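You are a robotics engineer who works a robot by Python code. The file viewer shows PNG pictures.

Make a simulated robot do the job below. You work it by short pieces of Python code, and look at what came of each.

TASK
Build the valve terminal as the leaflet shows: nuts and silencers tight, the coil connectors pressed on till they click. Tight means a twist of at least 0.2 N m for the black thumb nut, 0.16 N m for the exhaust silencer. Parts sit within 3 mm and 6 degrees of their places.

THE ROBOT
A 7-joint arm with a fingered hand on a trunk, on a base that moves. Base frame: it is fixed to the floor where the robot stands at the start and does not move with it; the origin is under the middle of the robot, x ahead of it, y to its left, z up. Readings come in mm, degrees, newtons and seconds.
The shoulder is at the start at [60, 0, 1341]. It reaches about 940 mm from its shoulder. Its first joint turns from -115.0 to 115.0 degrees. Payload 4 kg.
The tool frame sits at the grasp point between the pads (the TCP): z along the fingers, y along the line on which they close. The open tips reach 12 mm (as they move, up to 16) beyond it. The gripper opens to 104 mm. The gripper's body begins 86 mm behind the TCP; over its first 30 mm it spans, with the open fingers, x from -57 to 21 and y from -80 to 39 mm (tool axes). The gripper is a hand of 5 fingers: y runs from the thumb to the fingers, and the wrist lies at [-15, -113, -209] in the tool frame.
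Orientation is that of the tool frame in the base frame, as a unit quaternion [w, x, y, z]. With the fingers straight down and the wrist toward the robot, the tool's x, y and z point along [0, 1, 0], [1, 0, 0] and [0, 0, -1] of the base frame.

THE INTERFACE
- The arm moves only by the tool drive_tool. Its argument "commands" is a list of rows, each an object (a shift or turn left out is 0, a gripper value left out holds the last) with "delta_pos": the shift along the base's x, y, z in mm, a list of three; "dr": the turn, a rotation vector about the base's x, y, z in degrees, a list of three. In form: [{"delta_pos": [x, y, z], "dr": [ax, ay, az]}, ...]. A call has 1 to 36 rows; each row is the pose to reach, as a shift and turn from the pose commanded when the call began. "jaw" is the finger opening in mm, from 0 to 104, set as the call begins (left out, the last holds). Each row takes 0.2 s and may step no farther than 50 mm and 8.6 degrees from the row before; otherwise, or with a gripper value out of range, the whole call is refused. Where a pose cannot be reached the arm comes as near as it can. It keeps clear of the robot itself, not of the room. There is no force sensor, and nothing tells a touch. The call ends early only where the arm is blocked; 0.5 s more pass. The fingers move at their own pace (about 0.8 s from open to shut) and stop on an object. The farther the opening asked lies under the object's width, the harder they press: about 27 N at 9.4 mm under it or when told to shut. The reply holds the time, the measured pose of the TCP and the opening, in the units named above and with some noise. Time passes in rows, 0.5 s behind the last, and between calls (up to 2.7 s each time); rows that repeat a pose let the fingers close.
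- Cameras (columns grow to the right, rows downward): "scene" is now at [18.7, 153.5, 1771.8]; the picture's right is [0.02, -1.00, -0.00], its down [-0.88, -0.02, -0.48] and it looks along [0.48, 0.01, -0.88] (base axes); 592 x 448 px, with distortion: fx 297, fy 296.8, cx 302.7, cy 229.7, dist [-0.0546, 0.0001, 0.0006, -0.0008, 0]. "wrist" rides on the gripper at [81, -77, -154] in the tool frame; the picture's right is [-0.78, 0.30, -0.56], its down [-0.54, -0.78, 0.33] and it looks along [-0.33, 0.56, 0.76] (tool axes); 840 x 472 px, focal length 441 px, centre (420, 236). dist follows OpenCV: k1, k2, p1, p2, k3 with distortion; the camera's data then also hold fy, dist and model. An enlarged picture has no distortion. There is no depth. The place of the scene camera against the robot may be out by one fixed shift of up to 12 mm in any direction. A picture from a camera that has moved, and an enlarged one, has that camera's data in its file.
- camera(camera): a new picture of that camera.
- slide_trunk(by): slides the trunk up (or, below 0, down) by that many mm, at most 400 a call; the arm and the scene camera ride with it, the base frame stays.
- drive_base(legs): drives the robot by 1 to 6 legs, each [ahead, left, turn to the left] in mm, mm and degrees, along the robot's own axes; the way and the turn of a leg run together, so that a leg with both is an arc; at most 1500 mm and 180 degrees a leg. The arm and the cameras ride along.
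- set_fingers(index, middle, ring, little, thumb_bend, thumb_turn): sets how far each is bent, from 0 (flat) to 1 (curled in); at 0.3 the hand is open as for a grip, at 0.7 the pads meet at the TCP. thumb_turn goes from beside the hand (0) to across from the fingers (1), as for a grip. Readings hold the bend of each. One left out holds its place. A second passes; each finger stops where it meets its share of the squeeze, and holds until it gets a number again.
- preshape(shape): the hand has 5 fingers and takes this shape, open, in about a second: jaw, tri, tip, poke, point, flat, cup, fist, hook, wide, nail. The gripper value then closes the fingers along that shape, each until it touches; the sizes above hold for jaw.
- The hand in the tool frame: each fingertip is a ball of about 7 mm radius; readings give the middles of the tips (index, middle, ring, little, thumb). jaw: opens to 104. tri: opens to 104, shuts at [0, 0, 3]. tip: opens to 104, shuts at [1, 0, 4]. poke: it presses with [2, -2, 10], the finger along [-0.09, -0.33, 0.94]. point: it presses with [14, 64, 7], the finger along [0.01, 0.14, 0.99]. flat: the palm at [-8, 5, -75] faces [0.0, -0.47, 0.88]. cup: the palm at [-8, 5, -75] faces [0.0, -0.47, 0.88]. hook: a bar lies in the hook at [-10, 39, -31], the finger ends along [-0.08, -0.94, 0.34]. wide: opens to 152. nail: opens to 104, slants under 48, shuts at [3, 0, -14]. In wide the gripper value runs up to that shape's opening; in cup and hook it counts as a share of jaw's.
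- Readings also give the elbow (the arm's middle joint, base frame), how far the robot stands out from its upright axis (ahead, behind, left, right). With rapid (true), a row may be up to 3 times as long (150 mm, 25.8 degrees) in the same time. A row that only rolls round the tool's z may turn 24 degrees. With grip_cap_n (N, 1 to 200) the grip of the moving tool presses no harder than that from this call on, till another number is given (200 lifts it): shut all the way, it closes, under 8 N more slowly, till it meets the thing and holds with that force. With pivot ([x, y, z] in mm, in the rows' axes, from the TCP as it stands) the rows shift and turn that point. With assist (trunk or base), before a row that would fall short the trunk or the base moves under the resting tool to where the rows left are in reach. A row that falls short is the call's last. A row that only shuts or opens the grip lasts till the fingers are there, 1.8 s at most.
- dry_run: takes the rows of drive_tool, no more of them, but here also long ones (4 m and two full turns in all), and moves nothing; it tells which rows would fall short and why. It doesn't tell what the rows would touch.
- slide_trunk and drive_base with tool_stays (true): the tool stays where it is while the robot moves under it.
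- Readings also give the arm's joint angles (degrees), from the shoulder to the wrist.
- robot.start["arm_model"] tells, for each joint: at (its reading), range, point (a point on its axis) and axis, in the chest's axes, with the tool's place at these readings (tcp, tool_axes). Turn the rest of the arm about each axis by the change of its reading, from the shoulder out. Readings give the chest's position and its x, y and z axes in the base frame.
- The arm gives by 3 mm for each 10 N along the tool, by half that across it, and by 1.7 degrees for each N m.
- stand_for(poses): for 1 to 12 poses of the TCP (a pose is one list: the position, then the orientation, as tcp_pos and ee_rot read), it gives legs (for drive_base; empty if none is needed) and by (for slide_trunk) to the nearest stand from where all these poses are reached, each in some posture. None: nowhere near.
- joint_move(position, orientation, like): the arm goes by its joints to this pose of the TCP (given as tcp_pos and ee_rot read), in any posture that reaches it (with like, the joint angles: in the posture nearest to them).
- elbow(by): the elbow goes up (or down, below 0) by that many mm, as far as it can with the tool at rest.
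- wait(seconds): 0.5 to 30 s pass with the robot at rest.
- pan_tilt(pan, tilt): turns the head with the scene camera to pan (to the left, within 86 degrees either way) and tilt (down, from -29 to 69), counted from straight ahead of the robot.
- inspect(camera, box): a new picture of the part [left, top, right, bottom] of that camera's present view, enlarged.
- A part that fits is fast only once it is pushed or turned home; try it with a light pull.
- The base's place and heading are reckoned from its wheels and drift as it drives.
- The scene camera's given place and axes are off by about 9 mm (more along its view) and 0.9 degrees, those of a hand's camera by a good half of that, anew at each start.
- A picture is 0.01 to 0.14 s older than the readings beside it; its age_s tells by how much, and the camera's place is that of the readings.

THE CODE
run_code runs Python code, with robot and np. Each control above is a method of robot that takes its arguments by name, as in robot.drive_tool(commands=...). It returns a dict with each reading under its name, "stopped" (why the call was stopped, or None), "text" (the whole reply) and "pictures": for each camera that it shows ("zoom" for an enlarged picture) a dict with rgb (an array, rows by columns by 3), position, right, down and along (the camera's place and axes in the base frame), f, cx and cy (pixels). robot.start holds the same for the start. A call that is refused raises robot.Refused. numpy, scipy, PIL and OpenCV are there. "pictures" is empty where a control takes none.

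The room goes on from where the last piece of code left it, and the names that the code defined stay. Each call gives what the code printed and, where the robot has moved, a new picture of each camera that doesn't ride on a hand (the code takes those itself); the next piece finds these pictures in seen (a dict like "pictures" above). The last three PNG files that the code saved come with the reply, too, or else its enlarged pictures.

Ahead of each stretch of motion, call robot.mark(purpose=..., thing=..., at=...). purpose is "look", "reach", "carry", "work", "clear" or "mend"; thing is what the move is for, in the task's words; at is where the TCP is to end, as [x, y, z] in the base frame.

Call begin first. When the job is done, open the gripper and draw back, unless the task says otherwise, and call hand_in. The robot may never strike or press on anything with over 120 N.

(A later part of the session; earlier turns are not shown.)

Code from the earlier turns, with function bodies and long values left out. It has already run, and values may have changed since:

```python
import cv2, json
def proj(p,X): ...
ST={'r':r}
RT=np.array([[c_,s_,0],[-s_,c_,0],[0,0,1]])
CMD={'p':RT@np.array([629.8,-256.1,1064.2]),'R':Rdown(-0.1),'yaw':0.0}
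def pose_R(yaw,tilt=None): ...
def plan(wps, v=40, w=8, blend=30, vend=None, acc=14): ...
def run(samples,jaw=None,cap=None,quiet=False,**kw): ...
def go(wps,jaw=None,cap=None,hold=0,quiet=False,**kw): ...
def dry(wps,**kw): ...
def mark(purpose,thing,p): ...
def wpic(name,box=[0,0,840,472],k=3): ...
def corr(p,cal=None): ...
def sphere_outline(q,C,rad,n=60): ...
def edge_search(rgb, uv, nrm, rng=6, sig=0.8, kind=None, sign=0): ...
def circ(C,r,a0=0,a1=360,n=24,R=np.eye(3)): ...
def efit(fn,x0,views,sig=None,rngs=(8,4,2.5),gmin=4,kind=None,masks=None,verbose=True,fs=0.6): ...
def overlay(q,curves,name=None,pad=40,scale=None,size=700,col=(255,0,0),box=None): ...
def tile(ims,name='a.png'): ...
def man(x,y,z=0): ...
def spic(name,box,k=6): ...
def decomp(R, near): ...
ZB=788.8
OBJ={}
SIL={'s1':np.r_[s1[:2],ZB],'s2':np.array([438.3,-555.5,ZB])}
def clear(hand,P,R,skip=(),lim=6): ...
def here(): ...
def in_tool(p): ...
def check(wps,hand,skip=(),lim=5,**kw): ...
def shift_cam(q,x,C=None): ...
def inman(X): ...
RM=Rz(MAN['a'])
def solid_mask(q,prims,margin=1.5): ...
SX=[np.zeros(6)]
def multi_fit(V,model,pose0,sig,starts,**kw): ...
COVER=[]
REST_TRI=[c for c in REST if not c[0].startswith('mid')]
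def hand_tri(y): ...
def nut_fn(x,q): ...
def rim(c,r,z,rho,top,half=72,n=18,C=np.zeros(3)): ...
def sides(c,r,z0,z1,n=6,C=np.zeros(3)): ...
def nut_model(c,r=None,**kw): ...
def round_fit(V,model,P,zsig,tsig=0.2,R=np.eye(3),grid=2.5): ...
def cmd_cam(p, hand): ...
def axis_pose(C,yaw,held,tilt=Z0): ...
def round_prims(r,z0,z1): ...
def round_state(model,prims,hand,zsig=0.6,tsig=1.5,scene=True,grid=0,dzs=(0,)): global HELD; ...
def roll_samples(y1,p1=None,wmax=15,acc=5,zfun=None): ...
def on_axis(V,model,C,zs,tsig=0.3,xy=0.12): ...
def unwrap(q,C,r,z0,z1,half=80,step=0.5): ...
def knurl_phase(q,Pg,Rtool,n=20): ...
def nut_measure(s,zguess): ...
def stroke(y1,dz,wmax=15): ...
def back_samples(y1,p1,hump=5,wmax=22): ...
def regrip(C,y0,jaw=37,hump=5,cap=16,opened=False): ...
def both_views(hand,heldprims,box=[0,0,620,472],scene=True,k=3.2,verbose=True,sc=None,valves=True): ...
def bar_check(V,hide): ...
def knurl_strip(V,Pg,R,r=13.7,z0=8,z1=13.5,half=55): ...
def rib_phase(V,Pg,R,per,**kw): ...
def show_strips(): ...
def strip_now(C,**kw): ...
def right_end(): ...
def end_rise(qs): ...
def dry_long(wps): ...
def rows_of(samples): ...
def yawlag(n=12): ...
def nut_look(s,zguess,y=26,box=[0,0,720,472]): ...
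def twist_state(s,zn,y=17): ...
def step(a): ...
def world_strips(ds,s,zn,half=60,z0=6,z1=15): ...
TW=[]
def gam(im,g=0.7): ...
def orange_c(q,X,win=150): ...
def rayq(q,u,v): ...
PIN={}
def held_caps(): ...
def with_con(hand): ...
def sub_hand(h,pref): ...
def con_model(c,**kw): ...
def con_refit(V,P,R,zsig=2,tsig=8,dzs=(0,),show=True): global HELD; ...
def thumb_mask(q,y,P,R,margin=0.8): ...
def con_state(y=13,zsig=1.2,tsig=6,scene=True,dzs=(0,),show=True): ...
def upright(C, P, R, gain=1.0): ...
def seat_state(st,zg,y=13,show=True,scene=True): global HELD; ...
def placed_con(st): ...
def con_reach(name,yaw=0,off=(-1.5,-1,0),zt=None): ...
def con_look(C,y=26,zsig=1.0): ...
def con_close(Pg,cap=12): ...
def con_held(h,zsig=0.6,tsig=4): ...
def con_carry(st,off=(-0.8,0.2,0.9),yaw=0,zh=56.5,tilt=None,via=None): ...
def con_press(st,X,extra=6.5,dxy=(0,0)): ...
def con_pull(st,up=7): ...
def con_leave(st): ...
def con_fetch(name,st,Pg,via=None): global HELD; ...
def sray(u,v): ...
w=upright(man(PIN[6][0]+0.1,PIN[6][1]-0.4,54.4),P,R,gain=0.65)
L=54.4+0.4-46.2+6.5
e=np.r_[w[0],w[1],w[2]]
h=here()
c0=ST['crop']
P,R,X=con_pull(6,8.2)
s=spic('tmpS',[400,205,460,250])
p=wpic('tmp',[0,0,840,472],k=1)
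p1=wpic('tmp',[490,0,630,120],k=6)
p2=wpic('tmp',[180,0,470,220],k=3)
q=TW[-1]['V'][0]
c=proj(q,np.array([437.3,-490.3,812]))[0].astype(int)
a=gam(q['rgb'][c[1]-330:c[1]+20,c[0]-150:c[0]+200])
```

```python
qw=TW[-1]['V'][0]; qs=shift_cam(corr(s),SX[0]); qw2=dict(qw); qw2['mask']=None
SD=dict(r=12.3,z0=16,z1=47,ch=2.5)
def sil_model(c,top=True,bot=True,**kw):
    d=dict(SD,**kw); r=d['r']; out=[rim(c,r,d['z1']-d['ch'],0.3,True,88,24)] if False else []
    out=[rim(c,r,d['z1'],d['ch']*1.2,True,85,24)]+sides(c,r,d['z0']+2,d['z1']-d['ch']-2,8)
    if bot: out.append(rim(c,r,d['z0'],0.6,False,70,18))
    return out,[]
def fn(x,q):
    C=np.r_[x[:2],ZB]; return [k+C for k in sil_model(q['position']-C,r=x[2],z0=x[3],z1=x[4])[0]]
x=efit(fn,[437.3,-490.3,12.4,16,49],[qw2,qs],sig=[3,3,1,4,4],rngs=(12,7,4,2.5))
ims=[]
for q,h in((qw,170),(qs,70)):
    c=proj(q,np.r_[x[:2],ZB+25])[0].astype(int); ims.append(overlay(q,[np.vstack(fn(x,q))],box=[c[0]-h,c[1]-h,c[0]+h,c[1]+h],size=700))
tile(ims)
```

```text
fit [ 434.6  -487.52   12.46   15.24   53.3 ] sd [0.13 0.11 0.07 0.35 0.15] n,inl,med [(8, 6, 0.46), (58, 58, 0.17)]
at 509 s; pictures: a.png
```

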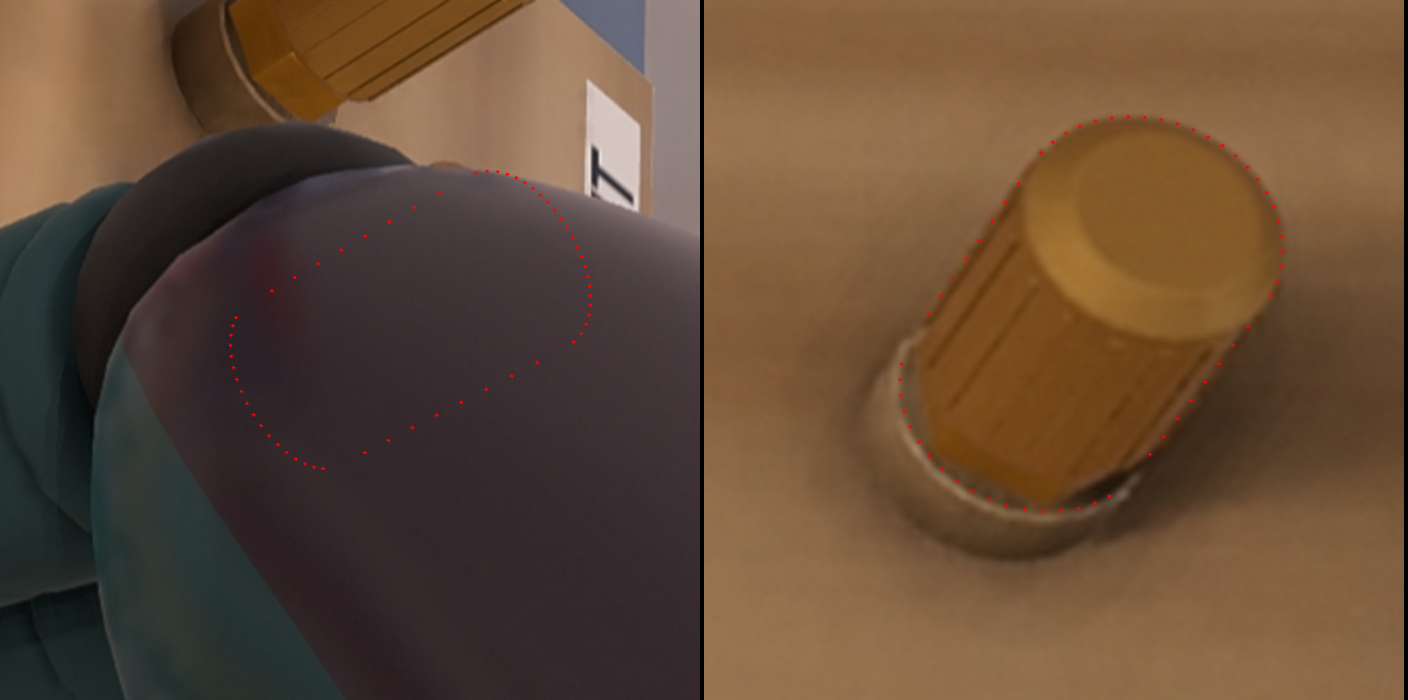

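```python
def sil_model(c,bot=True,**kw):
    d=dict(SD,**kw); r=d['r']
    out=[rim(c,r,d['z1']-d['ch'],0.2,True,88,4)[[0,0]] ] if False else []
    a=np.degrees(np.arctan2(c[1],c[0]))
    out=[circ(np.array([0,0,d['z1']]),r-d['cr'],a-60,a+60,10),circ(np.array([0,0,d['z1']-d['ch']]),d['r2'],a-75,a+75,14),rim(c,r,d['z1']-0.0,3.4,True,85,22)]+sides(c,r,d['z0']+2,d['z1']-d['ch']-2,8)
    if bot: out.append(rim(c,r,d['z0'],0.6,False,60,14))
    return out,[]
SD=dict(r=12.3,r2=12.0,z0=18,z1=49,ch=3.0,cr=3.2)
def fn(x,q):
    C=np.r_[x[:2],ZB] if q is qs else np.r_[x[2:4],ZB]; c=q['position']-C
    return [k+C for k in sil_model(c,bot=q is not qs,r=x[4],z0=x[5],z1=x[6],ch=x[7],cr=x[8],r2=x[9])[0]+[rim(c,x[10],0,0.3,False,55,12),rim(c,x[10],x[11],0.3,False,50,12)]]
qw2=qw
x=efit(fn,[437.3,-490.3,438.3,-555.5,12.4,18,49,3,3.2,12,13.3,9],[qw2,qs],sig=[3,3,3,3,1,4,4,1,1,1,1,2],rngs=(12,7,4,2.5))
ims=[]
for q,h,xy in((qw,170,x[2:4]),(qs,70,x[:2])):
    c=proj(q,np.r_[xy,ZB+25])[0].astype(int); ims.append(overlay(q,[np.vstack(fn(x,q))],box=[c[0]-h,c[1]-h,c[0]+h,c[1]+h],size=700))
tile(ims)
```

```text
fit [ 436.78 -489.27  437.94 -554.93   12.66   18.03   49.57    2.39   -0.78   12.2    12.13   10.31] sd [0.15 0.13 0.23 0.37 0.04 0.24 0.2  0.13 0.17 0.15 0.2  0.17] n,inl,med [(69, 56, 0.32), (85, 79, 0.25)]
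at 509 s; pictures: a.png
```

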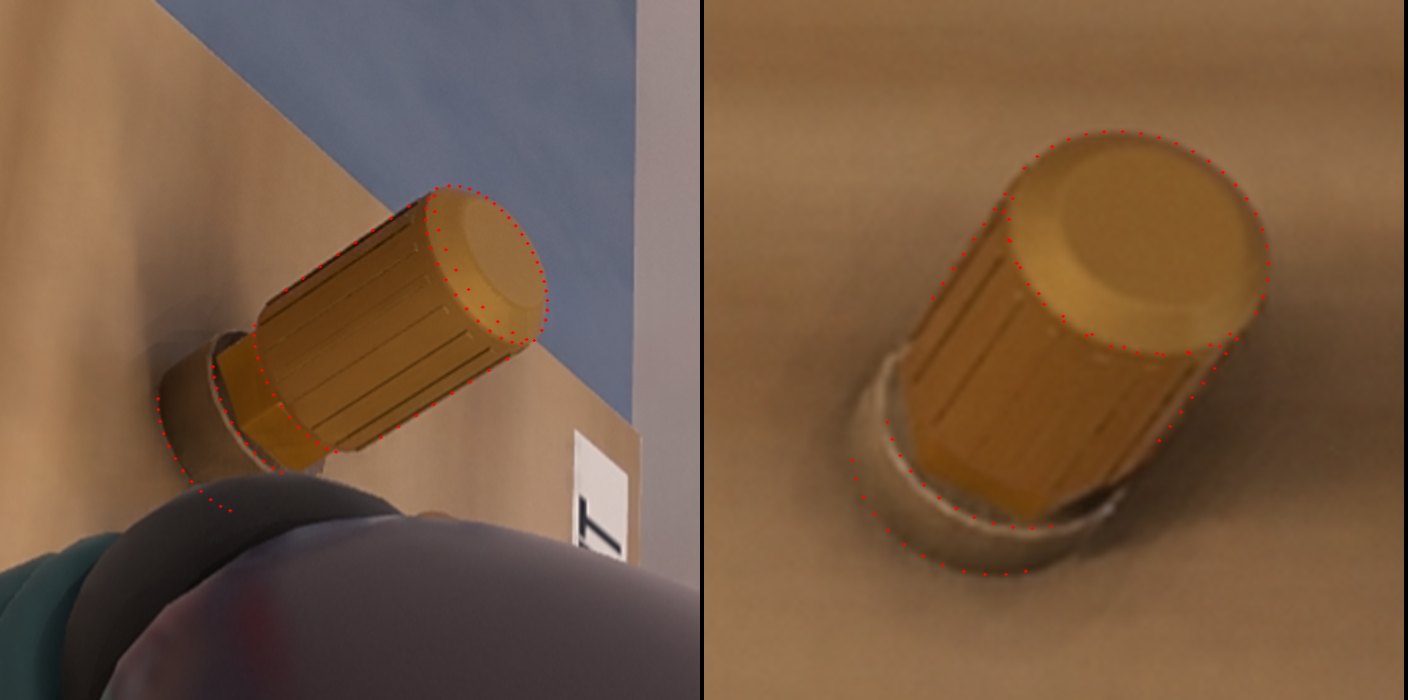

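```python
SIL['s1']=np.array([436.9,-489.5,788.8]); SIL['s2']=np.array([438.0,-555.2,788.8])
print(OBJ['nR'],OBJ['bar'],REST_TRI)
def hand_tri2(yf,yt):
    a=hand_tri(yf); b=hand_tri(yt); ia=[k for k,n in enumerate(a[2]) if not n.startswith('th')]; ib=[k for k,n in enumerate(b[2]) if n.startswith('th')]
    return np.vstack([a[0][ia],b[0][ib]]),np.r_[a[1][ia],b[1][ib]],[a[2][k] for k in ia]+[b[2][k] for k in ib]
for tx in(0,5,-8):
  for hd,nm in((hand_tri2(14,17),'shut'),(hand_tri(25),'open')):
    row=[]
    for yaw in range(150,-181,-15):
        Rr=pose_R(yaw,[tx,0,0]); pp=man(20,-152,33.5)-Rr@[0,0,3.5]; c=clear(hd,pp,Rr,[],15); c=[k for k in c if k[0]!='man']
        m=min(c,key=lambda k:k[2]) if c else ('','',15); row.append('%d:%s%.0f'%(yaw,m[1],m[2]))
    print(tx,nm,' '.join(row))
```

```text
[('cyl', array([ 589.19, -470.43,  877.08]), 0, (13.8, 5.3))] [('box', array([ 588.29, -358.43,  862.58]), np.float64(0.4586734073130998), (9, 124, 4))] [('rinP', (-24, 28, -80), (-26, 30, -38), 8), ('rinM', (-26, 30, -38), (-26, 3, -39), 7.5), ('rinD', (-26, 3, -39), (-25, -7, -54), 7), ('litP', (-44, 22, -84), (-40, 20, -48), 7.5), ('litM', (-40, 20, -48), (-37, 0, -49), 7), ('litD', (-37, 0, -49), (-36, -9, -62), 7), ('knuck', (12, 31, -78), (-44, 22, -84), 10), ('palm', (10, 20, -88), (5, -35, -130), 14), ('palm2', (-44, 15, -90), (-40, -35, -130), 14), ('cam', (81, -77, -154), (81, -100, -190), 32)]
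0 shut 150:midM-3 135:midM-2 120:idxM-3 105:idxM-2 90:idxM4 75:idxM12 60:15 45:15 30:15 15:15 0:15 -15:thP9 -30:thP3 -45:thP-1 -60:thP0 -75:thP5 -90:thP12 -105:15 -120:15 -135:rinM15 -150:rinM14 -165:rinM11 -180:rinP9
0 open 150:midM-7 135:midM-7 120:idxM-8 105:idxM-6 90:idxM3 75:idxM13 60:15 45:15 30:15 15:15 0:15 -15:thP7 -30:thP-0 -45:thP-4 -60:thP-3 -75:thP3 -90:thP11 -105:15 -120:15 -135:rinM15 -150:rinM14 -165:rinM11 -180:rinP9
5 shut 150:midM-6 135:midM-6 120:idxM-6 105:idxM-4 90:idxM3 75:idxM12 60:15 45:15 30:15 15:15 0:15 -15:thP10 -30:thP5 -45:thP2 -60:thP3 -75:thP7 -90:thP13 -105:15 -120:15 -135:15 -150:rinM13 -165:rinM10 -180:rinP6
5 open 150:midM-9 135:midM-10 120:idxM-10 105:idxM-7 90:idxM3 75:idxP10 60:15 45:15 30:15 15:15 0:15 -15:thP8 -30:thP1 -45:thP-2 -60:thP-1 -75:thP4 -90:thP11 -105:15 -120:15 -135:15 -150:rinM13 -165:rinM10 -180:rinP6
-8 shut 150:midM2 135:midM3 120:idxM2 105:idxM2 90:idxM6 75:idxM12 60:15 45:15 30:15 15:15 0:15 -15:thP7 -30:thP-0 -45:thP-5 -60:thP-4 -75:thP2 -90:thP10 -105:thM14 -120:rinM15 -135:rinM14 -150:rinM14 -165:rinM14 -180:midM10
-8 open 150:midM-4 135:midM-3 120:idxM-4 105:idxM-3 90:idxM4 75:idxM12 60:15 45:15 30:15 15:15 0:15 -15:thP6 -30:thP-2 -45:thP-8 -60:thP-7 -75:thP0 -90:thP10 -105:thM14 -120:rinM15 -135:rinM14 -150:rinM14 -165:rinM14 -180:midM10
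at 509 s; pictures: none, as the robot has not moved
```

```python
for n in('s1','s2'): OBJ[n]=[('cyl',SIL[n]+[0,0,25],0,(12.8,25))]
c1=con_leave(6)
TS=np.array([-3.,-1.5,0]); HS=np.array([0,-0.5,46.0])   # stub end in the tool frame
yaw=84; g=(SIL['s2']+[0.5,0,0.6]-pose_R(yaw,TS)@HS,yaw,TS)
wps=[(CMD['p']+[0,0,30],CMD['yaw'],CMD['tilt']),(np.r_[g[0][:2]+[25,15],905],72,TS),(g[0]+[0,0,28],yaw,TS),g]
print(dry(wps)[:100]); c=check(wps,hand_tri(26.5),skip=['s2'],lim=8); assert c>4
mark('reach','exhaust silencer',g[0]); go(wps,jaw=41)
pS=wpic('tmp',[120,120,560,472],k=3.5); qS=cmd_cam(pS,hand_tri(27.5)); tile([c1,cv2.resize(gam(pS['rgb']),None,fx=.6,fy=.6,interpolation=cv2.INTER_AREA)])
```

```text
tool-cmd [-1.59 -0.04 -1.36] refs 166/240
mfit [ 0.07 -0.11 -0.15 -0.    0.13  0.  ] sd [0.14 0.14 0.24 0.25 0.25 0.01] inl ['84/84'] med 0.057
foot [ 21.34 -80.86  45.48] off pin [-0.11 -0.65] lean [ 0.94 -1.33] held [-0.65 -1.32 21.93] tips [8.9, 26.3, 3.7] [-0.2, -27.0, 3.4]
every row is in reach

rows 15 clearance {}
t 515.1 cmd [ 437.1  -556.97  835.35] 84.0 err [-2.29 -0.22 -1.45] [ 0.07 -0.01 -0.12] jaw 39.4 tips [9.6, 26.8, 4.4] [0.4, -28.0, 2.9] q [  82   84   66   81  -37   70 -105]
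at 515 s; pictures: scene, a.png
```

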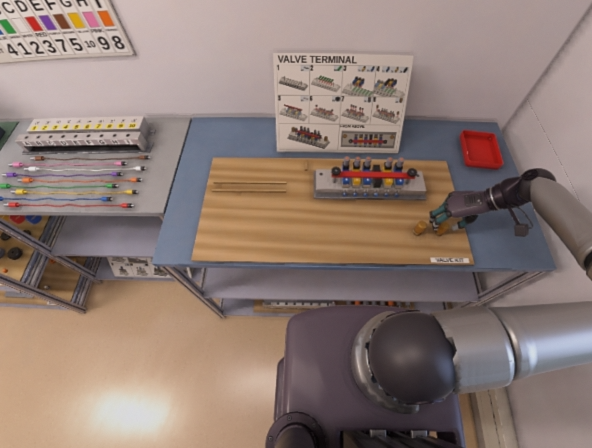

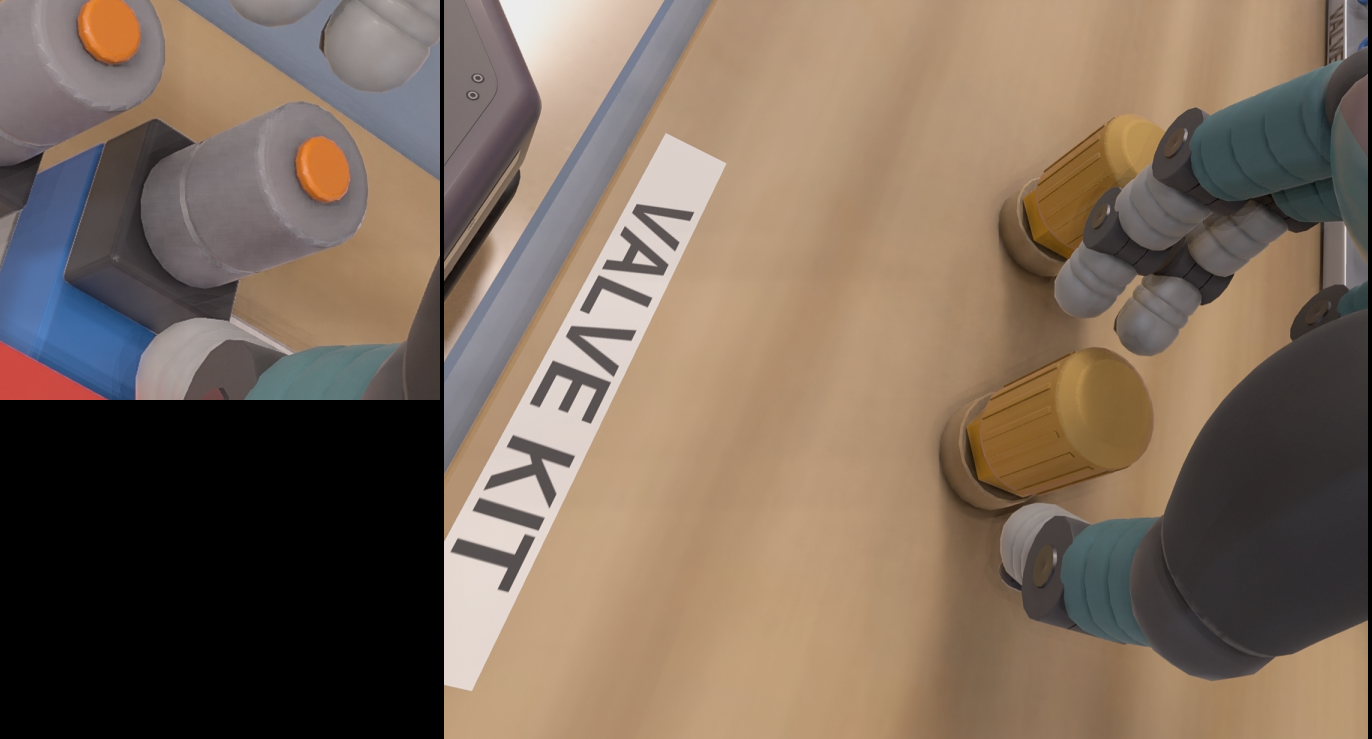

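```python
print('elbow',RT@np.array(ST['r']['elbow']))
s=spic('tmpS',[405,190,504,264]); qs=shift_cam(corr(s),SX[0])
c=proj(qS,SIL['s2']+[0,0,25])[0].astype(int); a=gam(qS['rgb'][c[1]-200:c[1]+200,c[0]-230:c[0]+230])
hd=hand_tri(27.4); im=gam(qs['rgb']).copy(); Pt=CMD['p']+[0,0,-1]
for X_,r_,nm in zip(*hd):
    if nm in('thD','thP','idxD','idxM','idxP'): cv2.polylines(im,[sphere_outline(qs,Pt+CMD['R']@X_,r_,24).astype(np.int32)],True,(255,0,0),1)
tile([cv2.resize(a,None,fx=1.5,fy=1.5,interpolation=cv2.INTER_CUBIC),gam(qs['rgb']),im])
```

```text
elbow [ 109.62 -655.68 1172.  ]
at 515 s; pictures: a.png
```

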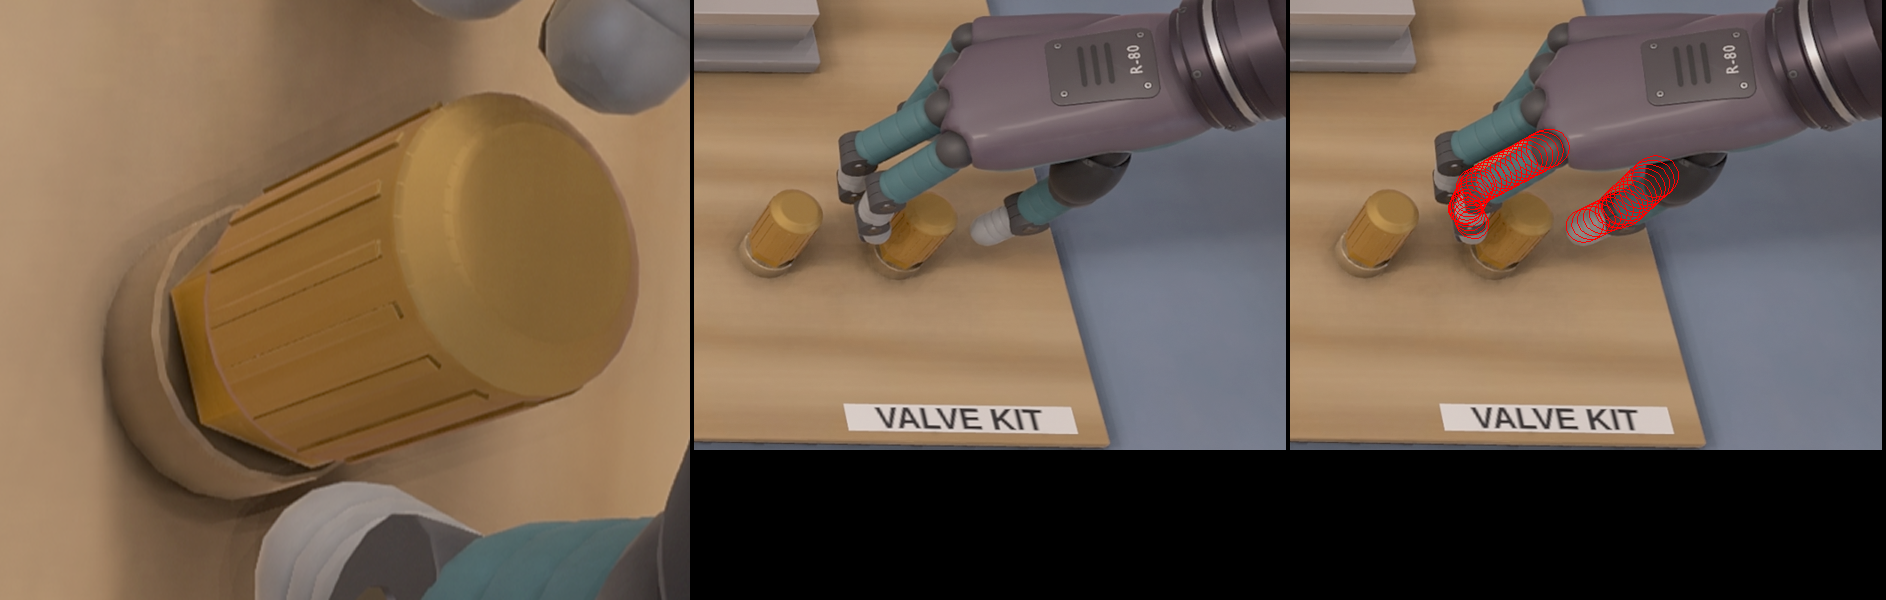

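```python
SD=dict(r=12.7,r2=12.1,z0=18,z1=50,ch=3.0,cr=3.0)
def sil_model(c,bot=True,**kw):
    d=dict(SD,**kw); r=d['r']; r2=d['r2']; a=np.degrees(np.arctan2(c[1],c[0]))
    out=[rim(c,r2,d['z1']-d['ch']+0.4,1.0,True,88,24)]+sides(c,r,d['z0']+2,d['z1']-d['ch']-3,10)
    if bot: out.append(rim(c,r2,d['z0'],0.3,False,70,18))
    return out,[]
qS['mask']=thumb_mask(qS,28,CMD['p'],CMD['R'])
dq=np.zeros(3)
def fn(x,q):
    C=np.r_[x[:2],ZB]+(x[8:11] if q is qS else 0); c=q['position']-C
    return [k+C for k in sil_model(c,r=x[2],r2=x[3],z0=x[4],z1=x[5])[0]+[rim(c,x[6],0,0.3,False,55,12),rim(c,x[6]-x[11],x[7],0.01,False,50,12)]]
x=efit(fn,[438,-555.2,12.7,12.1,18,50,13.2,8.5,0.5,0,0.6,1.0],[qS,qw],sig=[1,1,1,1,2,2,1,2,2,2,0.6,0.3],rngs=(14,8,4,2.5))
ims=[]
for q,h in((qS,220),(qw,170)):
    c=proj(q,np.r_[x[:2],ZB+25])[0].astype(int); ims.append(overlay(q,[np.vstack(fn(x,q))],box=[c[0]-h,c[1]-h,c[0]+h,c[1]+h],size=800))
tile(ims)
```

```text
fit [ 437.26 -556.09   12.63   12.51   17.72   50.62   12.93    9.75    3.21    1.79   -0.52    0.63] sd [0.18 0.29 0.03 0.06 0.2  0.16 0.13 0.21 0.36 0.42 0.32 0.12] n,inl,med [(84, 74, 0.28), (61, 46, 0.41)]
at 515 s; pictures: a.png
```

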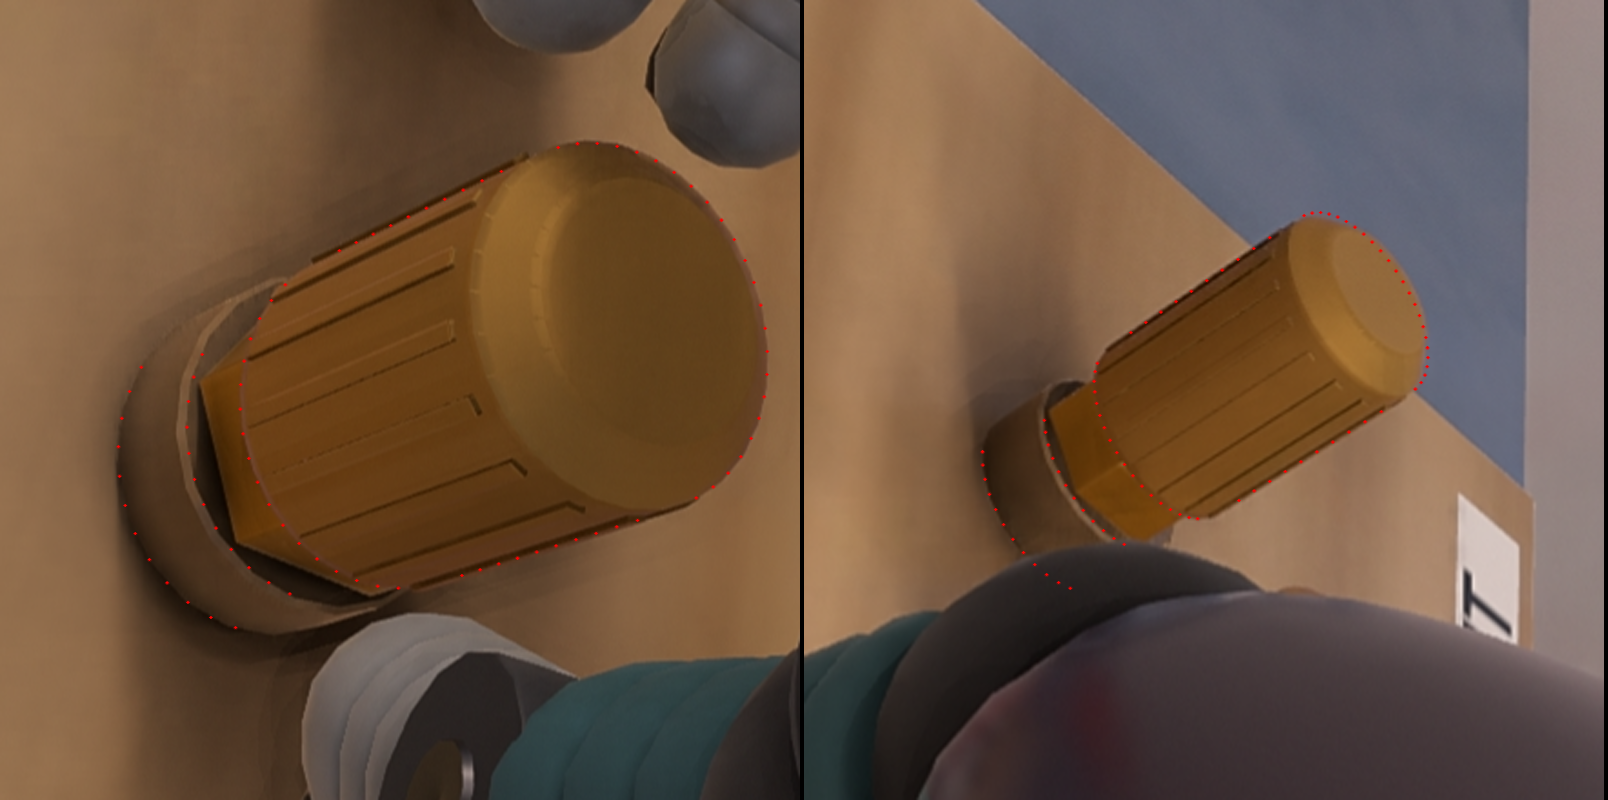

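```python
def hex_edges(c,rc,z,ph,n=7):
    a=np.degrees(np.arctan2(c[1],c[0])); out=[]
    for k in range(6):
        m=ph+60*k+30
        if abs((m-a+180)%360-180)<62:
            A,B=[np.array([rc*np.cos(np.radians(t)),rc*np.sin(np.radians(t)),z]) for t in(ph+60*k,ph+60*k+60)]; out.append(A+(B-A)*np.linspace(0.12,0.88,n)[:,None])
    return out
c=proj(qS,np.r_[x[:2],ZB+25])[0].astype(int); C0=np.array([439.9,-555,789.6])
for u,v in((203,383),(237,541),(378,596)):
    d=rayq(qS,c[0]-220+u*440/800,c[1]-220+v*440/800); X_=qS['position']+d*(C0[2]+10-qS['position'][2])/d[2]-C0; print(X_,np.hypot(*X_[:2]),np.degrees(np.arctan2(X_[1],X_[0])))
ph0=np.degrees(np.arctan2(X_[1],X_[0]))
def fn(x,q):
    C=np.r_[x[:2],789.6]; c=q['position']-C
    return [k+C for k in sil_model(c,r=x[2],r2=x[3],z0=x[4],z1=x[5])[0]+hex_edges(c,x[6],x[7],x[8])+[rim(c,x[9],0,0.3,False,55,12)]]
x2=efit(fn,[439.9,-555,12.6,12.2,18,50,12.3,10,ph0,12.9],[qS],sig=[2,2,1,1,2,2,1,2,8,1],rngs=(8,4,2.5))
tile([overlay(qS,[np.vstack(fn(x2,qS))],box=[c[0]-220,c[1]-220,c[0]+220,c[1]+220],size=800)])
```

```text
[-11.5    0.27  10.  ] 11.504172139496204 178.63561221237
[-5.68 -9.99 10.  ] 11.494697771772742 -119.60190345229796
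[ 6.97 -9.81 10.  ] 12.036305329323032 -54.60621183472377
fit [ 439.1  -555.4    12.43   12.49   19.1    51.13   12.02    9.83  -27.54   12.25] sd [0.2  0.16 0.03 0.05 0.37 0.31 0.63 1.08 0.92 0.22] n,inl,med [(83, 72, 0.23)]
at 515 s; pictures: a.png
```

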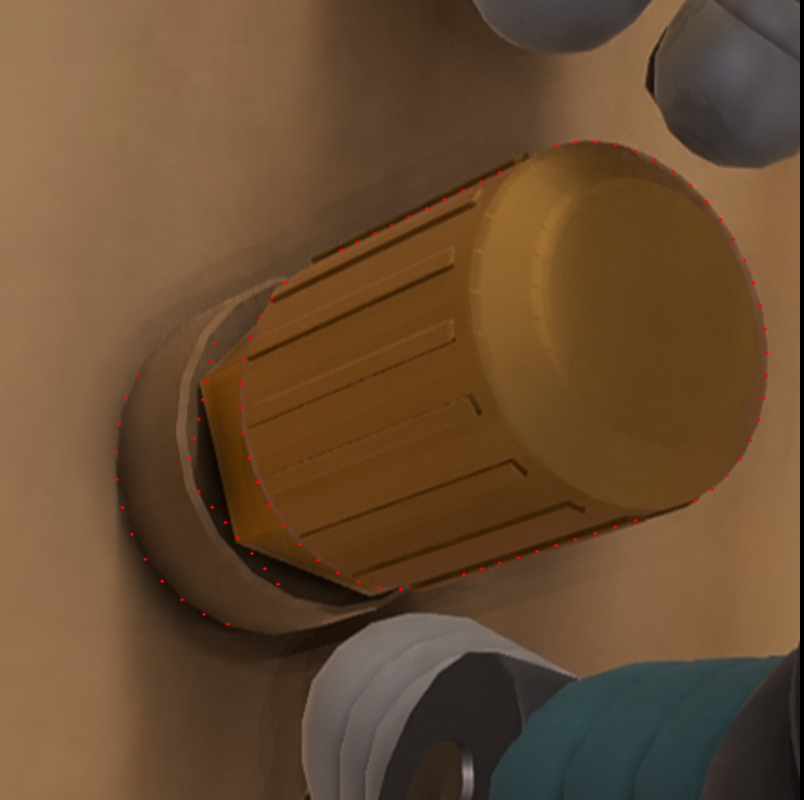

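```python
SD.update(r=12.5,r2=12.45,z0=18.6,z1=50.9)
Pg=np.array([439.3,-555.3,789.6]); print(CMD['R'].T@(Pg-CMD['p']))
HS=np.array([0,-0.8,46.3])
tgt=Pg-CMD['R']@HS; print(tgt-CMD['p'])
run([np.r_[tgt,CMD['yaw'],CMD['tilt']]]*7,jaw=0,cap=14)
def sil_held(h,zsig=0.4,tsig=3,y=18):
    p=wpic('tmp',[240,200,520,460],k=4); t=in_tool(p); t['mask']=thumb_mask(t,y,np.zeros(3),np.eye(3),1.5)
    h=round_fit([t],sil_model,h[0],zsig,tsig,h[1],grid=1.5); print('held',h[0],'tilt',np.degrees(h[1][:2,2]),ST['r']['fingertips']); return h
HELD=sil_held((HS.copy(),CMD['R'].T)); tile(ST['dbgs'])
```

```text
[-0.81 -0.51 45.82]
[0.82 0.18 0.52]
t 517.8 cmd [ 437.92 -556.79  835.86] 84.0 err [-1.44  0.23 -1.56] [ 0.07 -0.01 -0.12] jaw 16.2 tips [8.2, 14.6, 4.4] [-0.2, -15.8, 3.4] q [  82   84   66   81  -37   70 -105]
mfit [ 0.05 -0.04  0.21  0.29  0.27 -0.  ] sd [0.17 0.18 0.33 0.48 0.48 0.01] inl ['47/47'] med 0.036
held [ 0.89 -0.89 46.75] tilt [-2.74  2.92] [[8.2, 14.6, 4.4], [-9.3, 16.5, 4.0], [-24.6, -4.9, -64.5], [-37.2, -6.1, -69.4], [-0.2, -15.8, 3.4]]
at 518 s; pictures: scene, a.png
```

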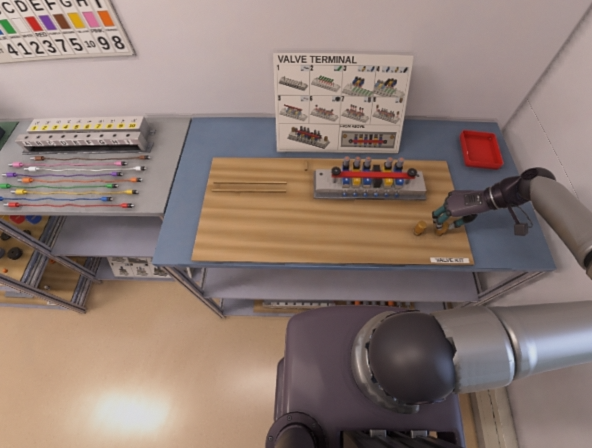

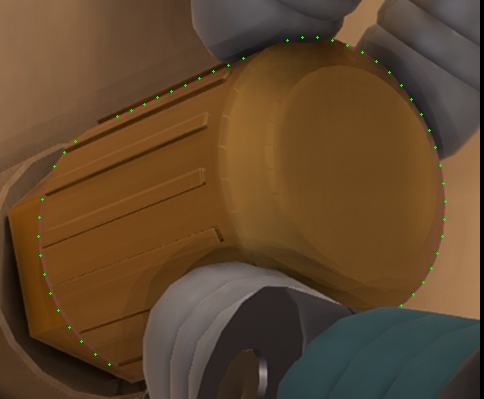

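```python
def with_sil(hand):
    X=[HELD[0]+HELD[1]@[r_*np.cos(a),r_*np.sin(a),z] for a in np.radians(np.arange(0,360,30)) for r_,z in((4,1),(11.5,10),(11.7,20),(11.7,35),(11.7,47))]
    return np.vstack([hand[0],X]),np.r_[hand[1],[1.]*len(X)],hand[2]+['sil']*len(X)
sprims=round_prims(12.7,0,51)
del OBJ['s2']; yaw=80
tgt=axis_pose(man(20,-152,4.5)+[0.3,0,0.8],yaw,HELD,TS); p0=CMD['p']
wps=[(p0+[0,0,34],84,TS),(np.array([560,-535,tgt[0][2]+24]),yaw,TS),(tgt[0]+[0,0,20],yaw,TS),tgt]
print(dry(wps)[:80]); c=check(wps,with_sil(hand_tri2(15,19)),lim=9,v=30); assert c>3.5
mark('carry','exhaust silencer',tgt[0]+[0,0,-10]); run([np.r_[p0+[0,0,3],84,TS]],quiet=True) if False else None
S=plan(wps,v=30,acc=10); run(S)
def sil_refit(V,P,R,zsig=0.5,tsig=4,show=True):
    global HELD
    Pg,Rg=multi_fit(V,sil_model,(P+R@HELD[0],R@HELD[1]),[4,4,zsig,tsig,tsig,.01],[[0,0,0,a,b,0] for a,b in((0,0),(3,0),(-3,0),(0,3),(0,-3))],rngs=(18,10,6,3.5))
    HELD=(R.T@(Pg-P),R.T@Rg); print('part',inman(Pg),'lean',np.degrees((RM.T@Rg[:,2])[:2]),'held',HELD[0],np.degrees(HELD[1][:2,2]))
    if show: tile([ST['im_w']]+ST['dbgs'])
    ST['con']=(Pg,Rg); return P,R,inman(Pg)
def sil_state(y=17,scene=True,**kw):
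    V,P,R=both_views(hand_tri(y),sprims,box=[0,0,720,472],k=3.5,scene=scene,verbose=False,sc=(CMD['p']+man(0,0,20))/2)
    V[0]['mask']=thumb_mask(V[0],y+1,P,R,1.5); ST['V']=V
    return sil_refit(V,P,R,**kw)
P,R,X=sil_state()
```

```text
every row is in reach

rows 10 clearance {('man', 'sil'): (5.2, (621, -512, 877, 80))}
t 520.5 cmd [ 621.21 -511.64  876.63] 80.0 err [-1.46  2.23 -1.23] [-0.31 -0.13  0.03] jaw 16.2 tips [8.8, 14.7, 3.8] [-0.2, -15.8, 3.4] q [ 53  86  68  50 -32  76 -98]
tool-cmd [-0.48  0.59 -1.2 ] refs 121/205
mfit [-0.02  0.06  0.08  0.11 -0.06  0.  ] sd [0.17 0.17 0.08 0.31 0.31 0.01] inl ['49/49', '16/32'] med 0.120
part [  18.93 -151.29    4.87] lean [ 1.27 -0.98] held [ 1.86 -0.76 45.95] [-3.05  2.09]
at 521 s; pictures: scene, a.png
```

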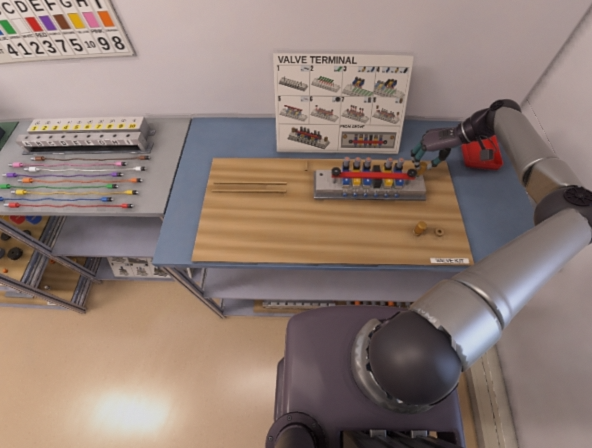

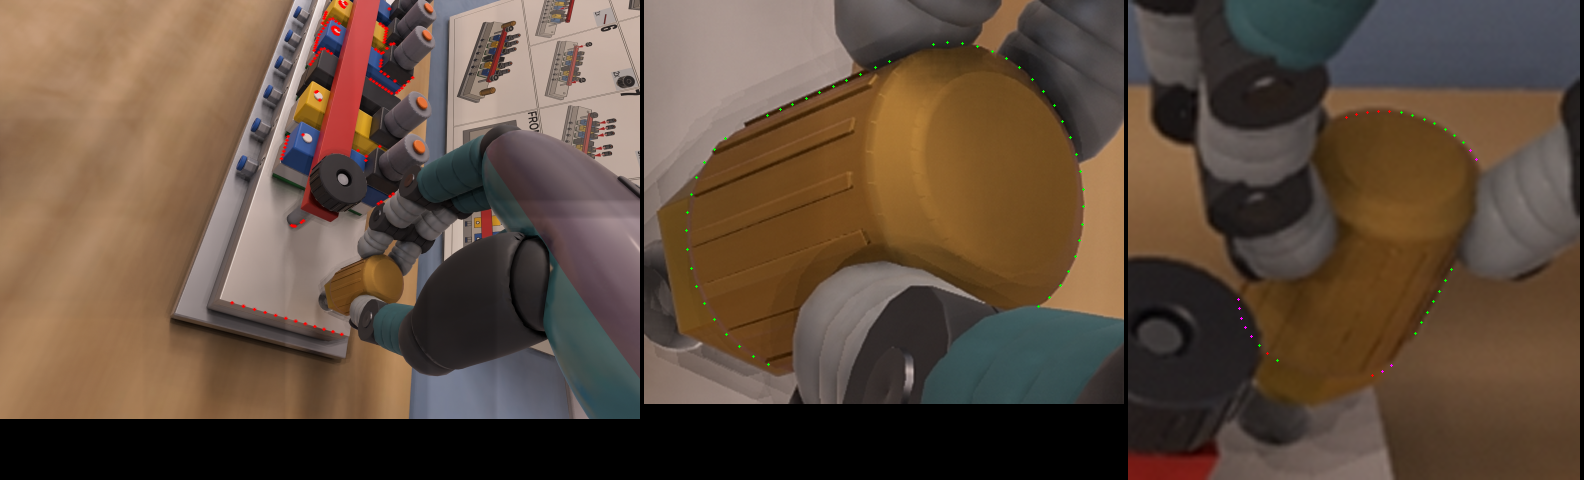

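```python
V=ST['V']; HELD=(np.array([1.5,-0.5,46.5]),HELD[1])
P,R,X=sil_refit(V[:1],P,R,zsig=0.3,show=False)
V[1]['mask']=V[1]['mask']|solid_mask(V[1],COVER,2.0)
P,R,X=sil_refit(V,P,R,zsig=0.4,show=False); d=ST['dbgs']
s=spic('tmpS',[410,200,470,245]); q=V[1]; c=proj(q,man(20,-152,5))[0].astype(int)
Pg,Rg=ST['con']
ov=overlay(q,[circ(man(20,-152,0),5.55),circ(Pg,5,R=Rg),circ(Pg+Rg@[0,0,9],10.5,R=Rg)],box=[c[0]-35,c[1]-40,c[0]+35,c[1]+30],size=450)
q=V[0]; c=proj(q,man(20,-152,5))[0].astype(int)
ov2=overlay(q,[circ(man(20,-152,0),5.55),circ(Pg,5,R=Rg)],box=[c[0]-120,c[1]-120,c[0]+120,c[1]+120],size=450)
tile([gam(ov),gam(ov2),gam(s['rgb']),d[1]])
```

```text
mfit [-0.02 -0.04  0.03 -0.04  0.   -0.  ] sd [0.19 0.23 0.28 0.44 0.5  0.01] inl ['48/48'] med 0.086
part [  18.92 -150.59    4.46] lean [ 1.73 -1.81] held [ 2.01 -0.09 46.39] [-3.66  1.36]
mfit [ 0.08 -0.06  0.04 -0.08 -0.17  0.  ] sd [0.19 0.18 0.08 0.31 0.34 0.01] inl ['49/49', '14/24'] med 0.115
part [  18.76 -151.      4.9 ] lean [ 1.48 -1.4 ] held [ 2.08 -0.5  45.93] [-3.33  1.71]
at 521 s; pictures: a.png
```

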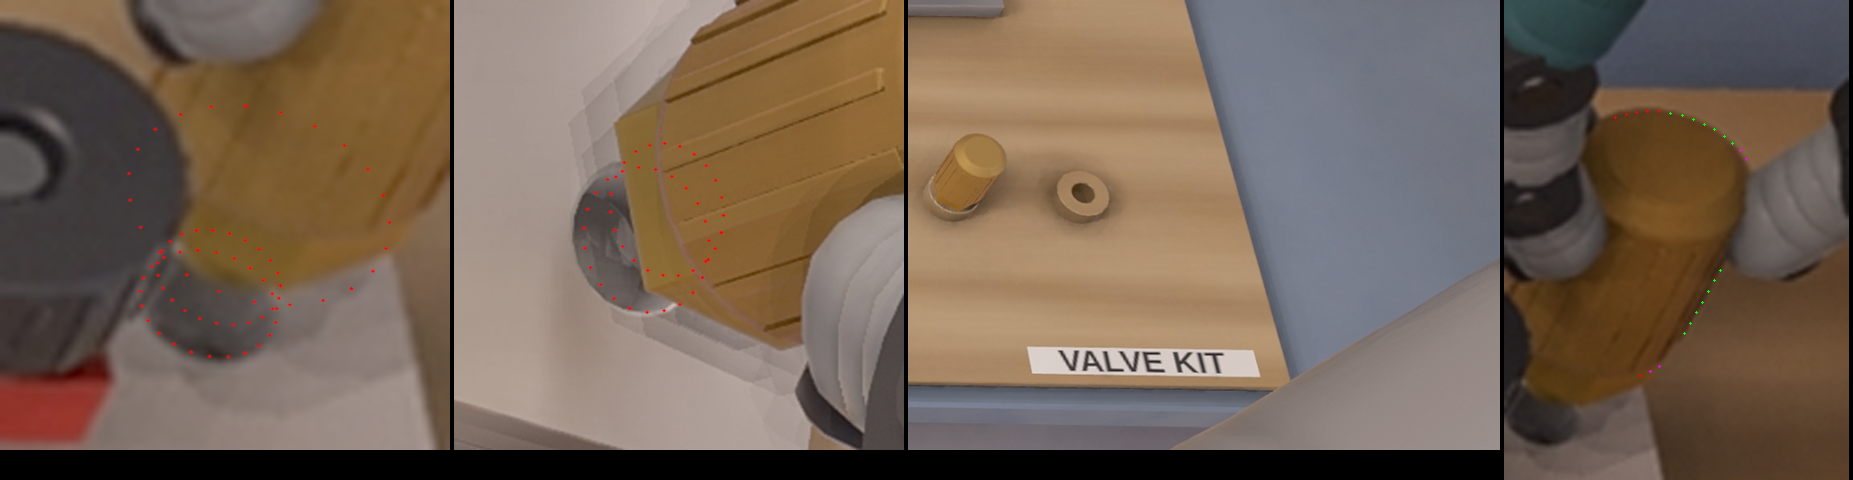

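```python
P,R,X=sil_refit(V[:1],P,R,zsig=0.3,show=False)
w=upright(man(20,-152,2.0),P,R,gain=0.6); print(w)
e=np.r_[w[0],w[1],w[2]]; h=here()
run([h+(e-h)*0.55,e]+[e+np.r_[0,0,-7*u,0,0,0,0] for u in (0.15,0.35,0.6,0.82,1.0)])
def sil_seat(s,zg,y=17,show=True,xy=0.35,tsig=2):
    global HELD
    V,P,R=both_views(hand_tri(y),lambda P,R:[('cyl',man(20,152*s,zg+30),0,(13.5,22))],box=[0,0,720,472],k=3.5,scene=False,verbose=False)
    V[0]['mask']=thumb_mask(V[0],y+1,P,R,1.5); ST['V']=V
    Pg,Rg=multi_fit(V,sil_model,(man(20,152*s,zg),RM),[xy,xy,5,tsig,tsig,.01],[[0,0,dz,0,0,0] for dz in(-2,0,2)],rngs=(16,10,6,3.5))
    HELD=(R.T@(Pg-P),R.T@Rg); ST['con']=(Pg,Rg); X=inman(Pg); yaw,tl=decomp(R,CMD['yaw']); ST['lag']=yaw-CMD['yaw']
    print('foot',X-[20,152*s,0],'lean',np.degrees((RM.T@Rg[:,2])[:2]),'held',HELD[0],'lag %.2f'%ST['lag'],'tips',ST['r']['fingertips'][0],ST['r']['fingertips'][4])
    q=V[0]; c=proj(q,Pg+[0,0,25])[0].astype(int); ST['crop']=gam(q['rgb'][c[1]-200:c[1]+200,c[0]-240:c[0]+220])
    if show: tile([ST['crop']]+ST['dbgs'])
    return P,R,X
P,R,X=sil_seat(-1,-4)
```

```text
mfit [ 0.    0.03  0.03  0.08 -0.04  0.  ] sd [0.19 0.21 0.29 0.4  0.49 0.01] inl ['49/49'] med 0.109
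part [  18.91 -150.66    4.99] lean [ 1.13 -2.07] held [ 2.   -0.14 45.86] [-3.11  0.99]
(array([ 621.77, -511.99,  873.68]), np.float64(80.03770706514652), array([-1.9 , -2.39,  0.  ]))
t 522.3 cmd [ 621.77 -511.99  866.68] 80.0 err [-2.32  0.53 -0.28] [-0.    0.05  0.11] jaw 16.2 tips [8.8, 14.7, 3.8] [-0.2, -15.8, 3.4] q [ 54  86  68  51 -33  75 -98]
tool-cmd [-0.79  0.35 -0.39] refs 113/182
mfit [-0.15 -0.1   0.63  0.4  -0.48 -0.  ] sd [0.15 0.18 0.78 0.59 0.89 0.01] inl ['47/47'] med 0.085
foot [-0.62  0.06 -2.52] lean [-0.98 -2.48] held [ 2.18  0.16 44.2 ] lag 0.11 tips [8.8, 14.7, 3.8] [-0.2, -15.8, 3.4]
at 522 s; pictures: scene, a.png
```

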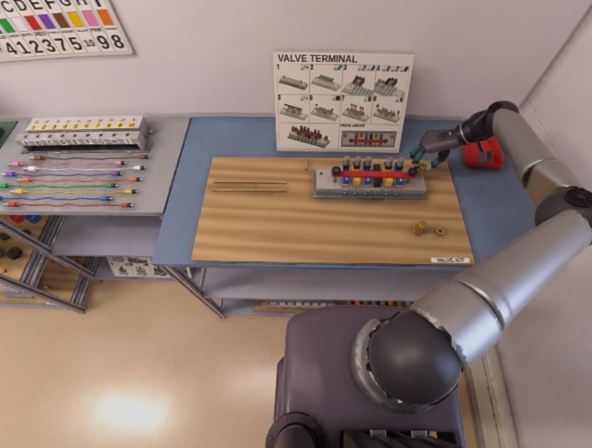

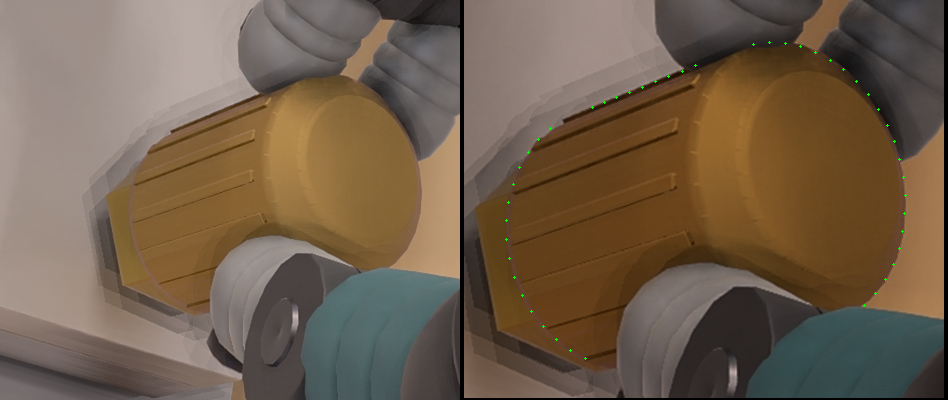

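```python
SD.update(r=12.45,r2=12.49,z0=19.1,z1=51.13)
def hex_phase(q,Pg,Rg,rc=12.1,z=10.0):
    best=[]
    c=Rg.T@(q['position']-Pg)
    for ph in np.arange(0,60,1.5):
        cs=hex_edges(c,rc,z,ph,9); sc=0;n=0
        for k in cs:
            uv=proj(q,k@Rg.T+Pg); tg=uv[-1]-uv[0]; tg/=np.linalg.norm(tg); off,g=edge_search(q['rgb'],uv,np.tile([tg[1],-tg[0]],(len(uv),1)),5); ok=~q['mask'][uv[:,1].astype(int),uv[:,0].astype(int)]
            if ok.sum()>3: sc+=np.sum(np.minimum(g,30)[ok]*(np.abs(off-np.median(off[ok]))[ok]<0.7))
        best.append((sc,ph))
    return max(best)[1]
C0=np.array([439.1,-555.4,789.6]); ph=hex_phase(qS,C0,np.eye(3)); print(ph)
def fn(x,q): return [k+C0 for k in hex_edges(q['position']-C0,x[0],x[1],x[2])]
xh=efit(fn,[12.1,10,ph],[qS],sig=[1,2,4],rngs=(6,3,2.5))
cc=proj(qS,C0+[0,0,15])[0].astype(int); o1=overlay(qS,[np.vstack(fn(xh,qS))],box=[cc[0]-150,cc[1]-150,cc[0]+150,cc[1]+150],size=500)
V,P,R=both_views(hand_tri(17),sprims,box=[0,0,720,472],k=3.5,scene=True,verbose=False,sc=(CMD['p']+man(0,0,20))/2)
V[0]['mask']=thumb_mask(V[0],18,P,R,1.5); V[1]['mask']=V[1]['mask']|solid_mask(V[1],COVER,2.0); ST['V']=V
HELD=(np.array([2,-0.1,45.7]),HELD[1]); P,R,X=sil_refit(V,P,R,zsig=1.0,show=False); Pg,Rg=ST['con']
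ph=hex_phase(V[0],Pg,Rg,xh[0],xh[1]); print(ph); ims=[o1]
for q,h_ in((V[0],150),(V[1],45)):
    c=proj(q,Pg+[0,0,14])[0].astype(int); ims.append(gam(overlay(q,[np.vstack(hex_edges(Rg.T@(q['position']-Pg),xh[0],xh[1],ph))@Rg.T+Pg,circ(man(20,-152,0),5.55)],box=[c[0]-h_,c[1]-h_,c[0]+h_,c[1]+h_],size=500)))
tile(ims+[ST['dbgs'][1]])
```

```text
58.5
fit [10.24  7.11 55.09] sd [0.23 0.39 0.82] n,inl,med [(13, 8, 0.67)]
tool-cmd [-0.79  0.35 -0.39] refs 113/181
mfit [ 0.08  0.03 -0.03  0.04 -0.09  0.  ] sd [0.22 0.18 0.08 0.3  0.37 0.01] inl ['48/48', '17/26'] med 0.097
part [  18.87 -151.66   -5.36] lean [ 2.72 -0.81] held [ 2.85  0.25 47.01] [-5.2   1.41]
55.5
at 522 s; pictures: a.png
```

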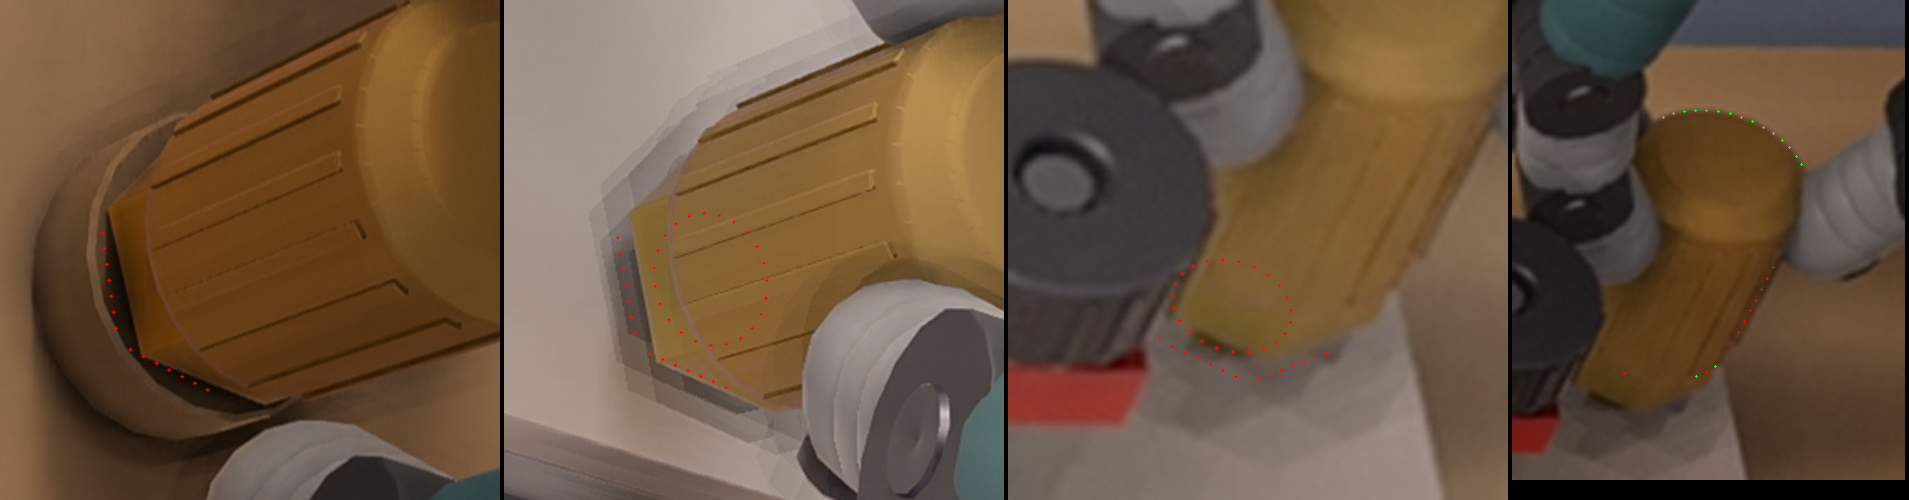

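```python
def big(q,c,h,k,g=0.7):
    a=gam(q['rgb'][c[1]-h:c[1]+h,c[0]-h:c[0]+h],g).astype(float); lo,hi=np.percentile(a,[1,99.5]); a=np.clip((a-lo)/(hi-lo),0,1)*255
    return cv2.resize(a.astype(np.uint8),None,fx=k,fy=k,interpolation=cv2.INTER_CUBIC)
cA=proj(qS,C0+[0,0,8])[0].astype(int); cB=proj(V[0],man(20,-152,4))[0].astype(int); cC=proj(V[1],man(20,-152,4))[0].astype(int)
tile([big(qS,cA,100,3),big(V[0],cB,100,3),big(V[1],cC,30,10)])
```

```text
at 522 s; pictures: a.png
```

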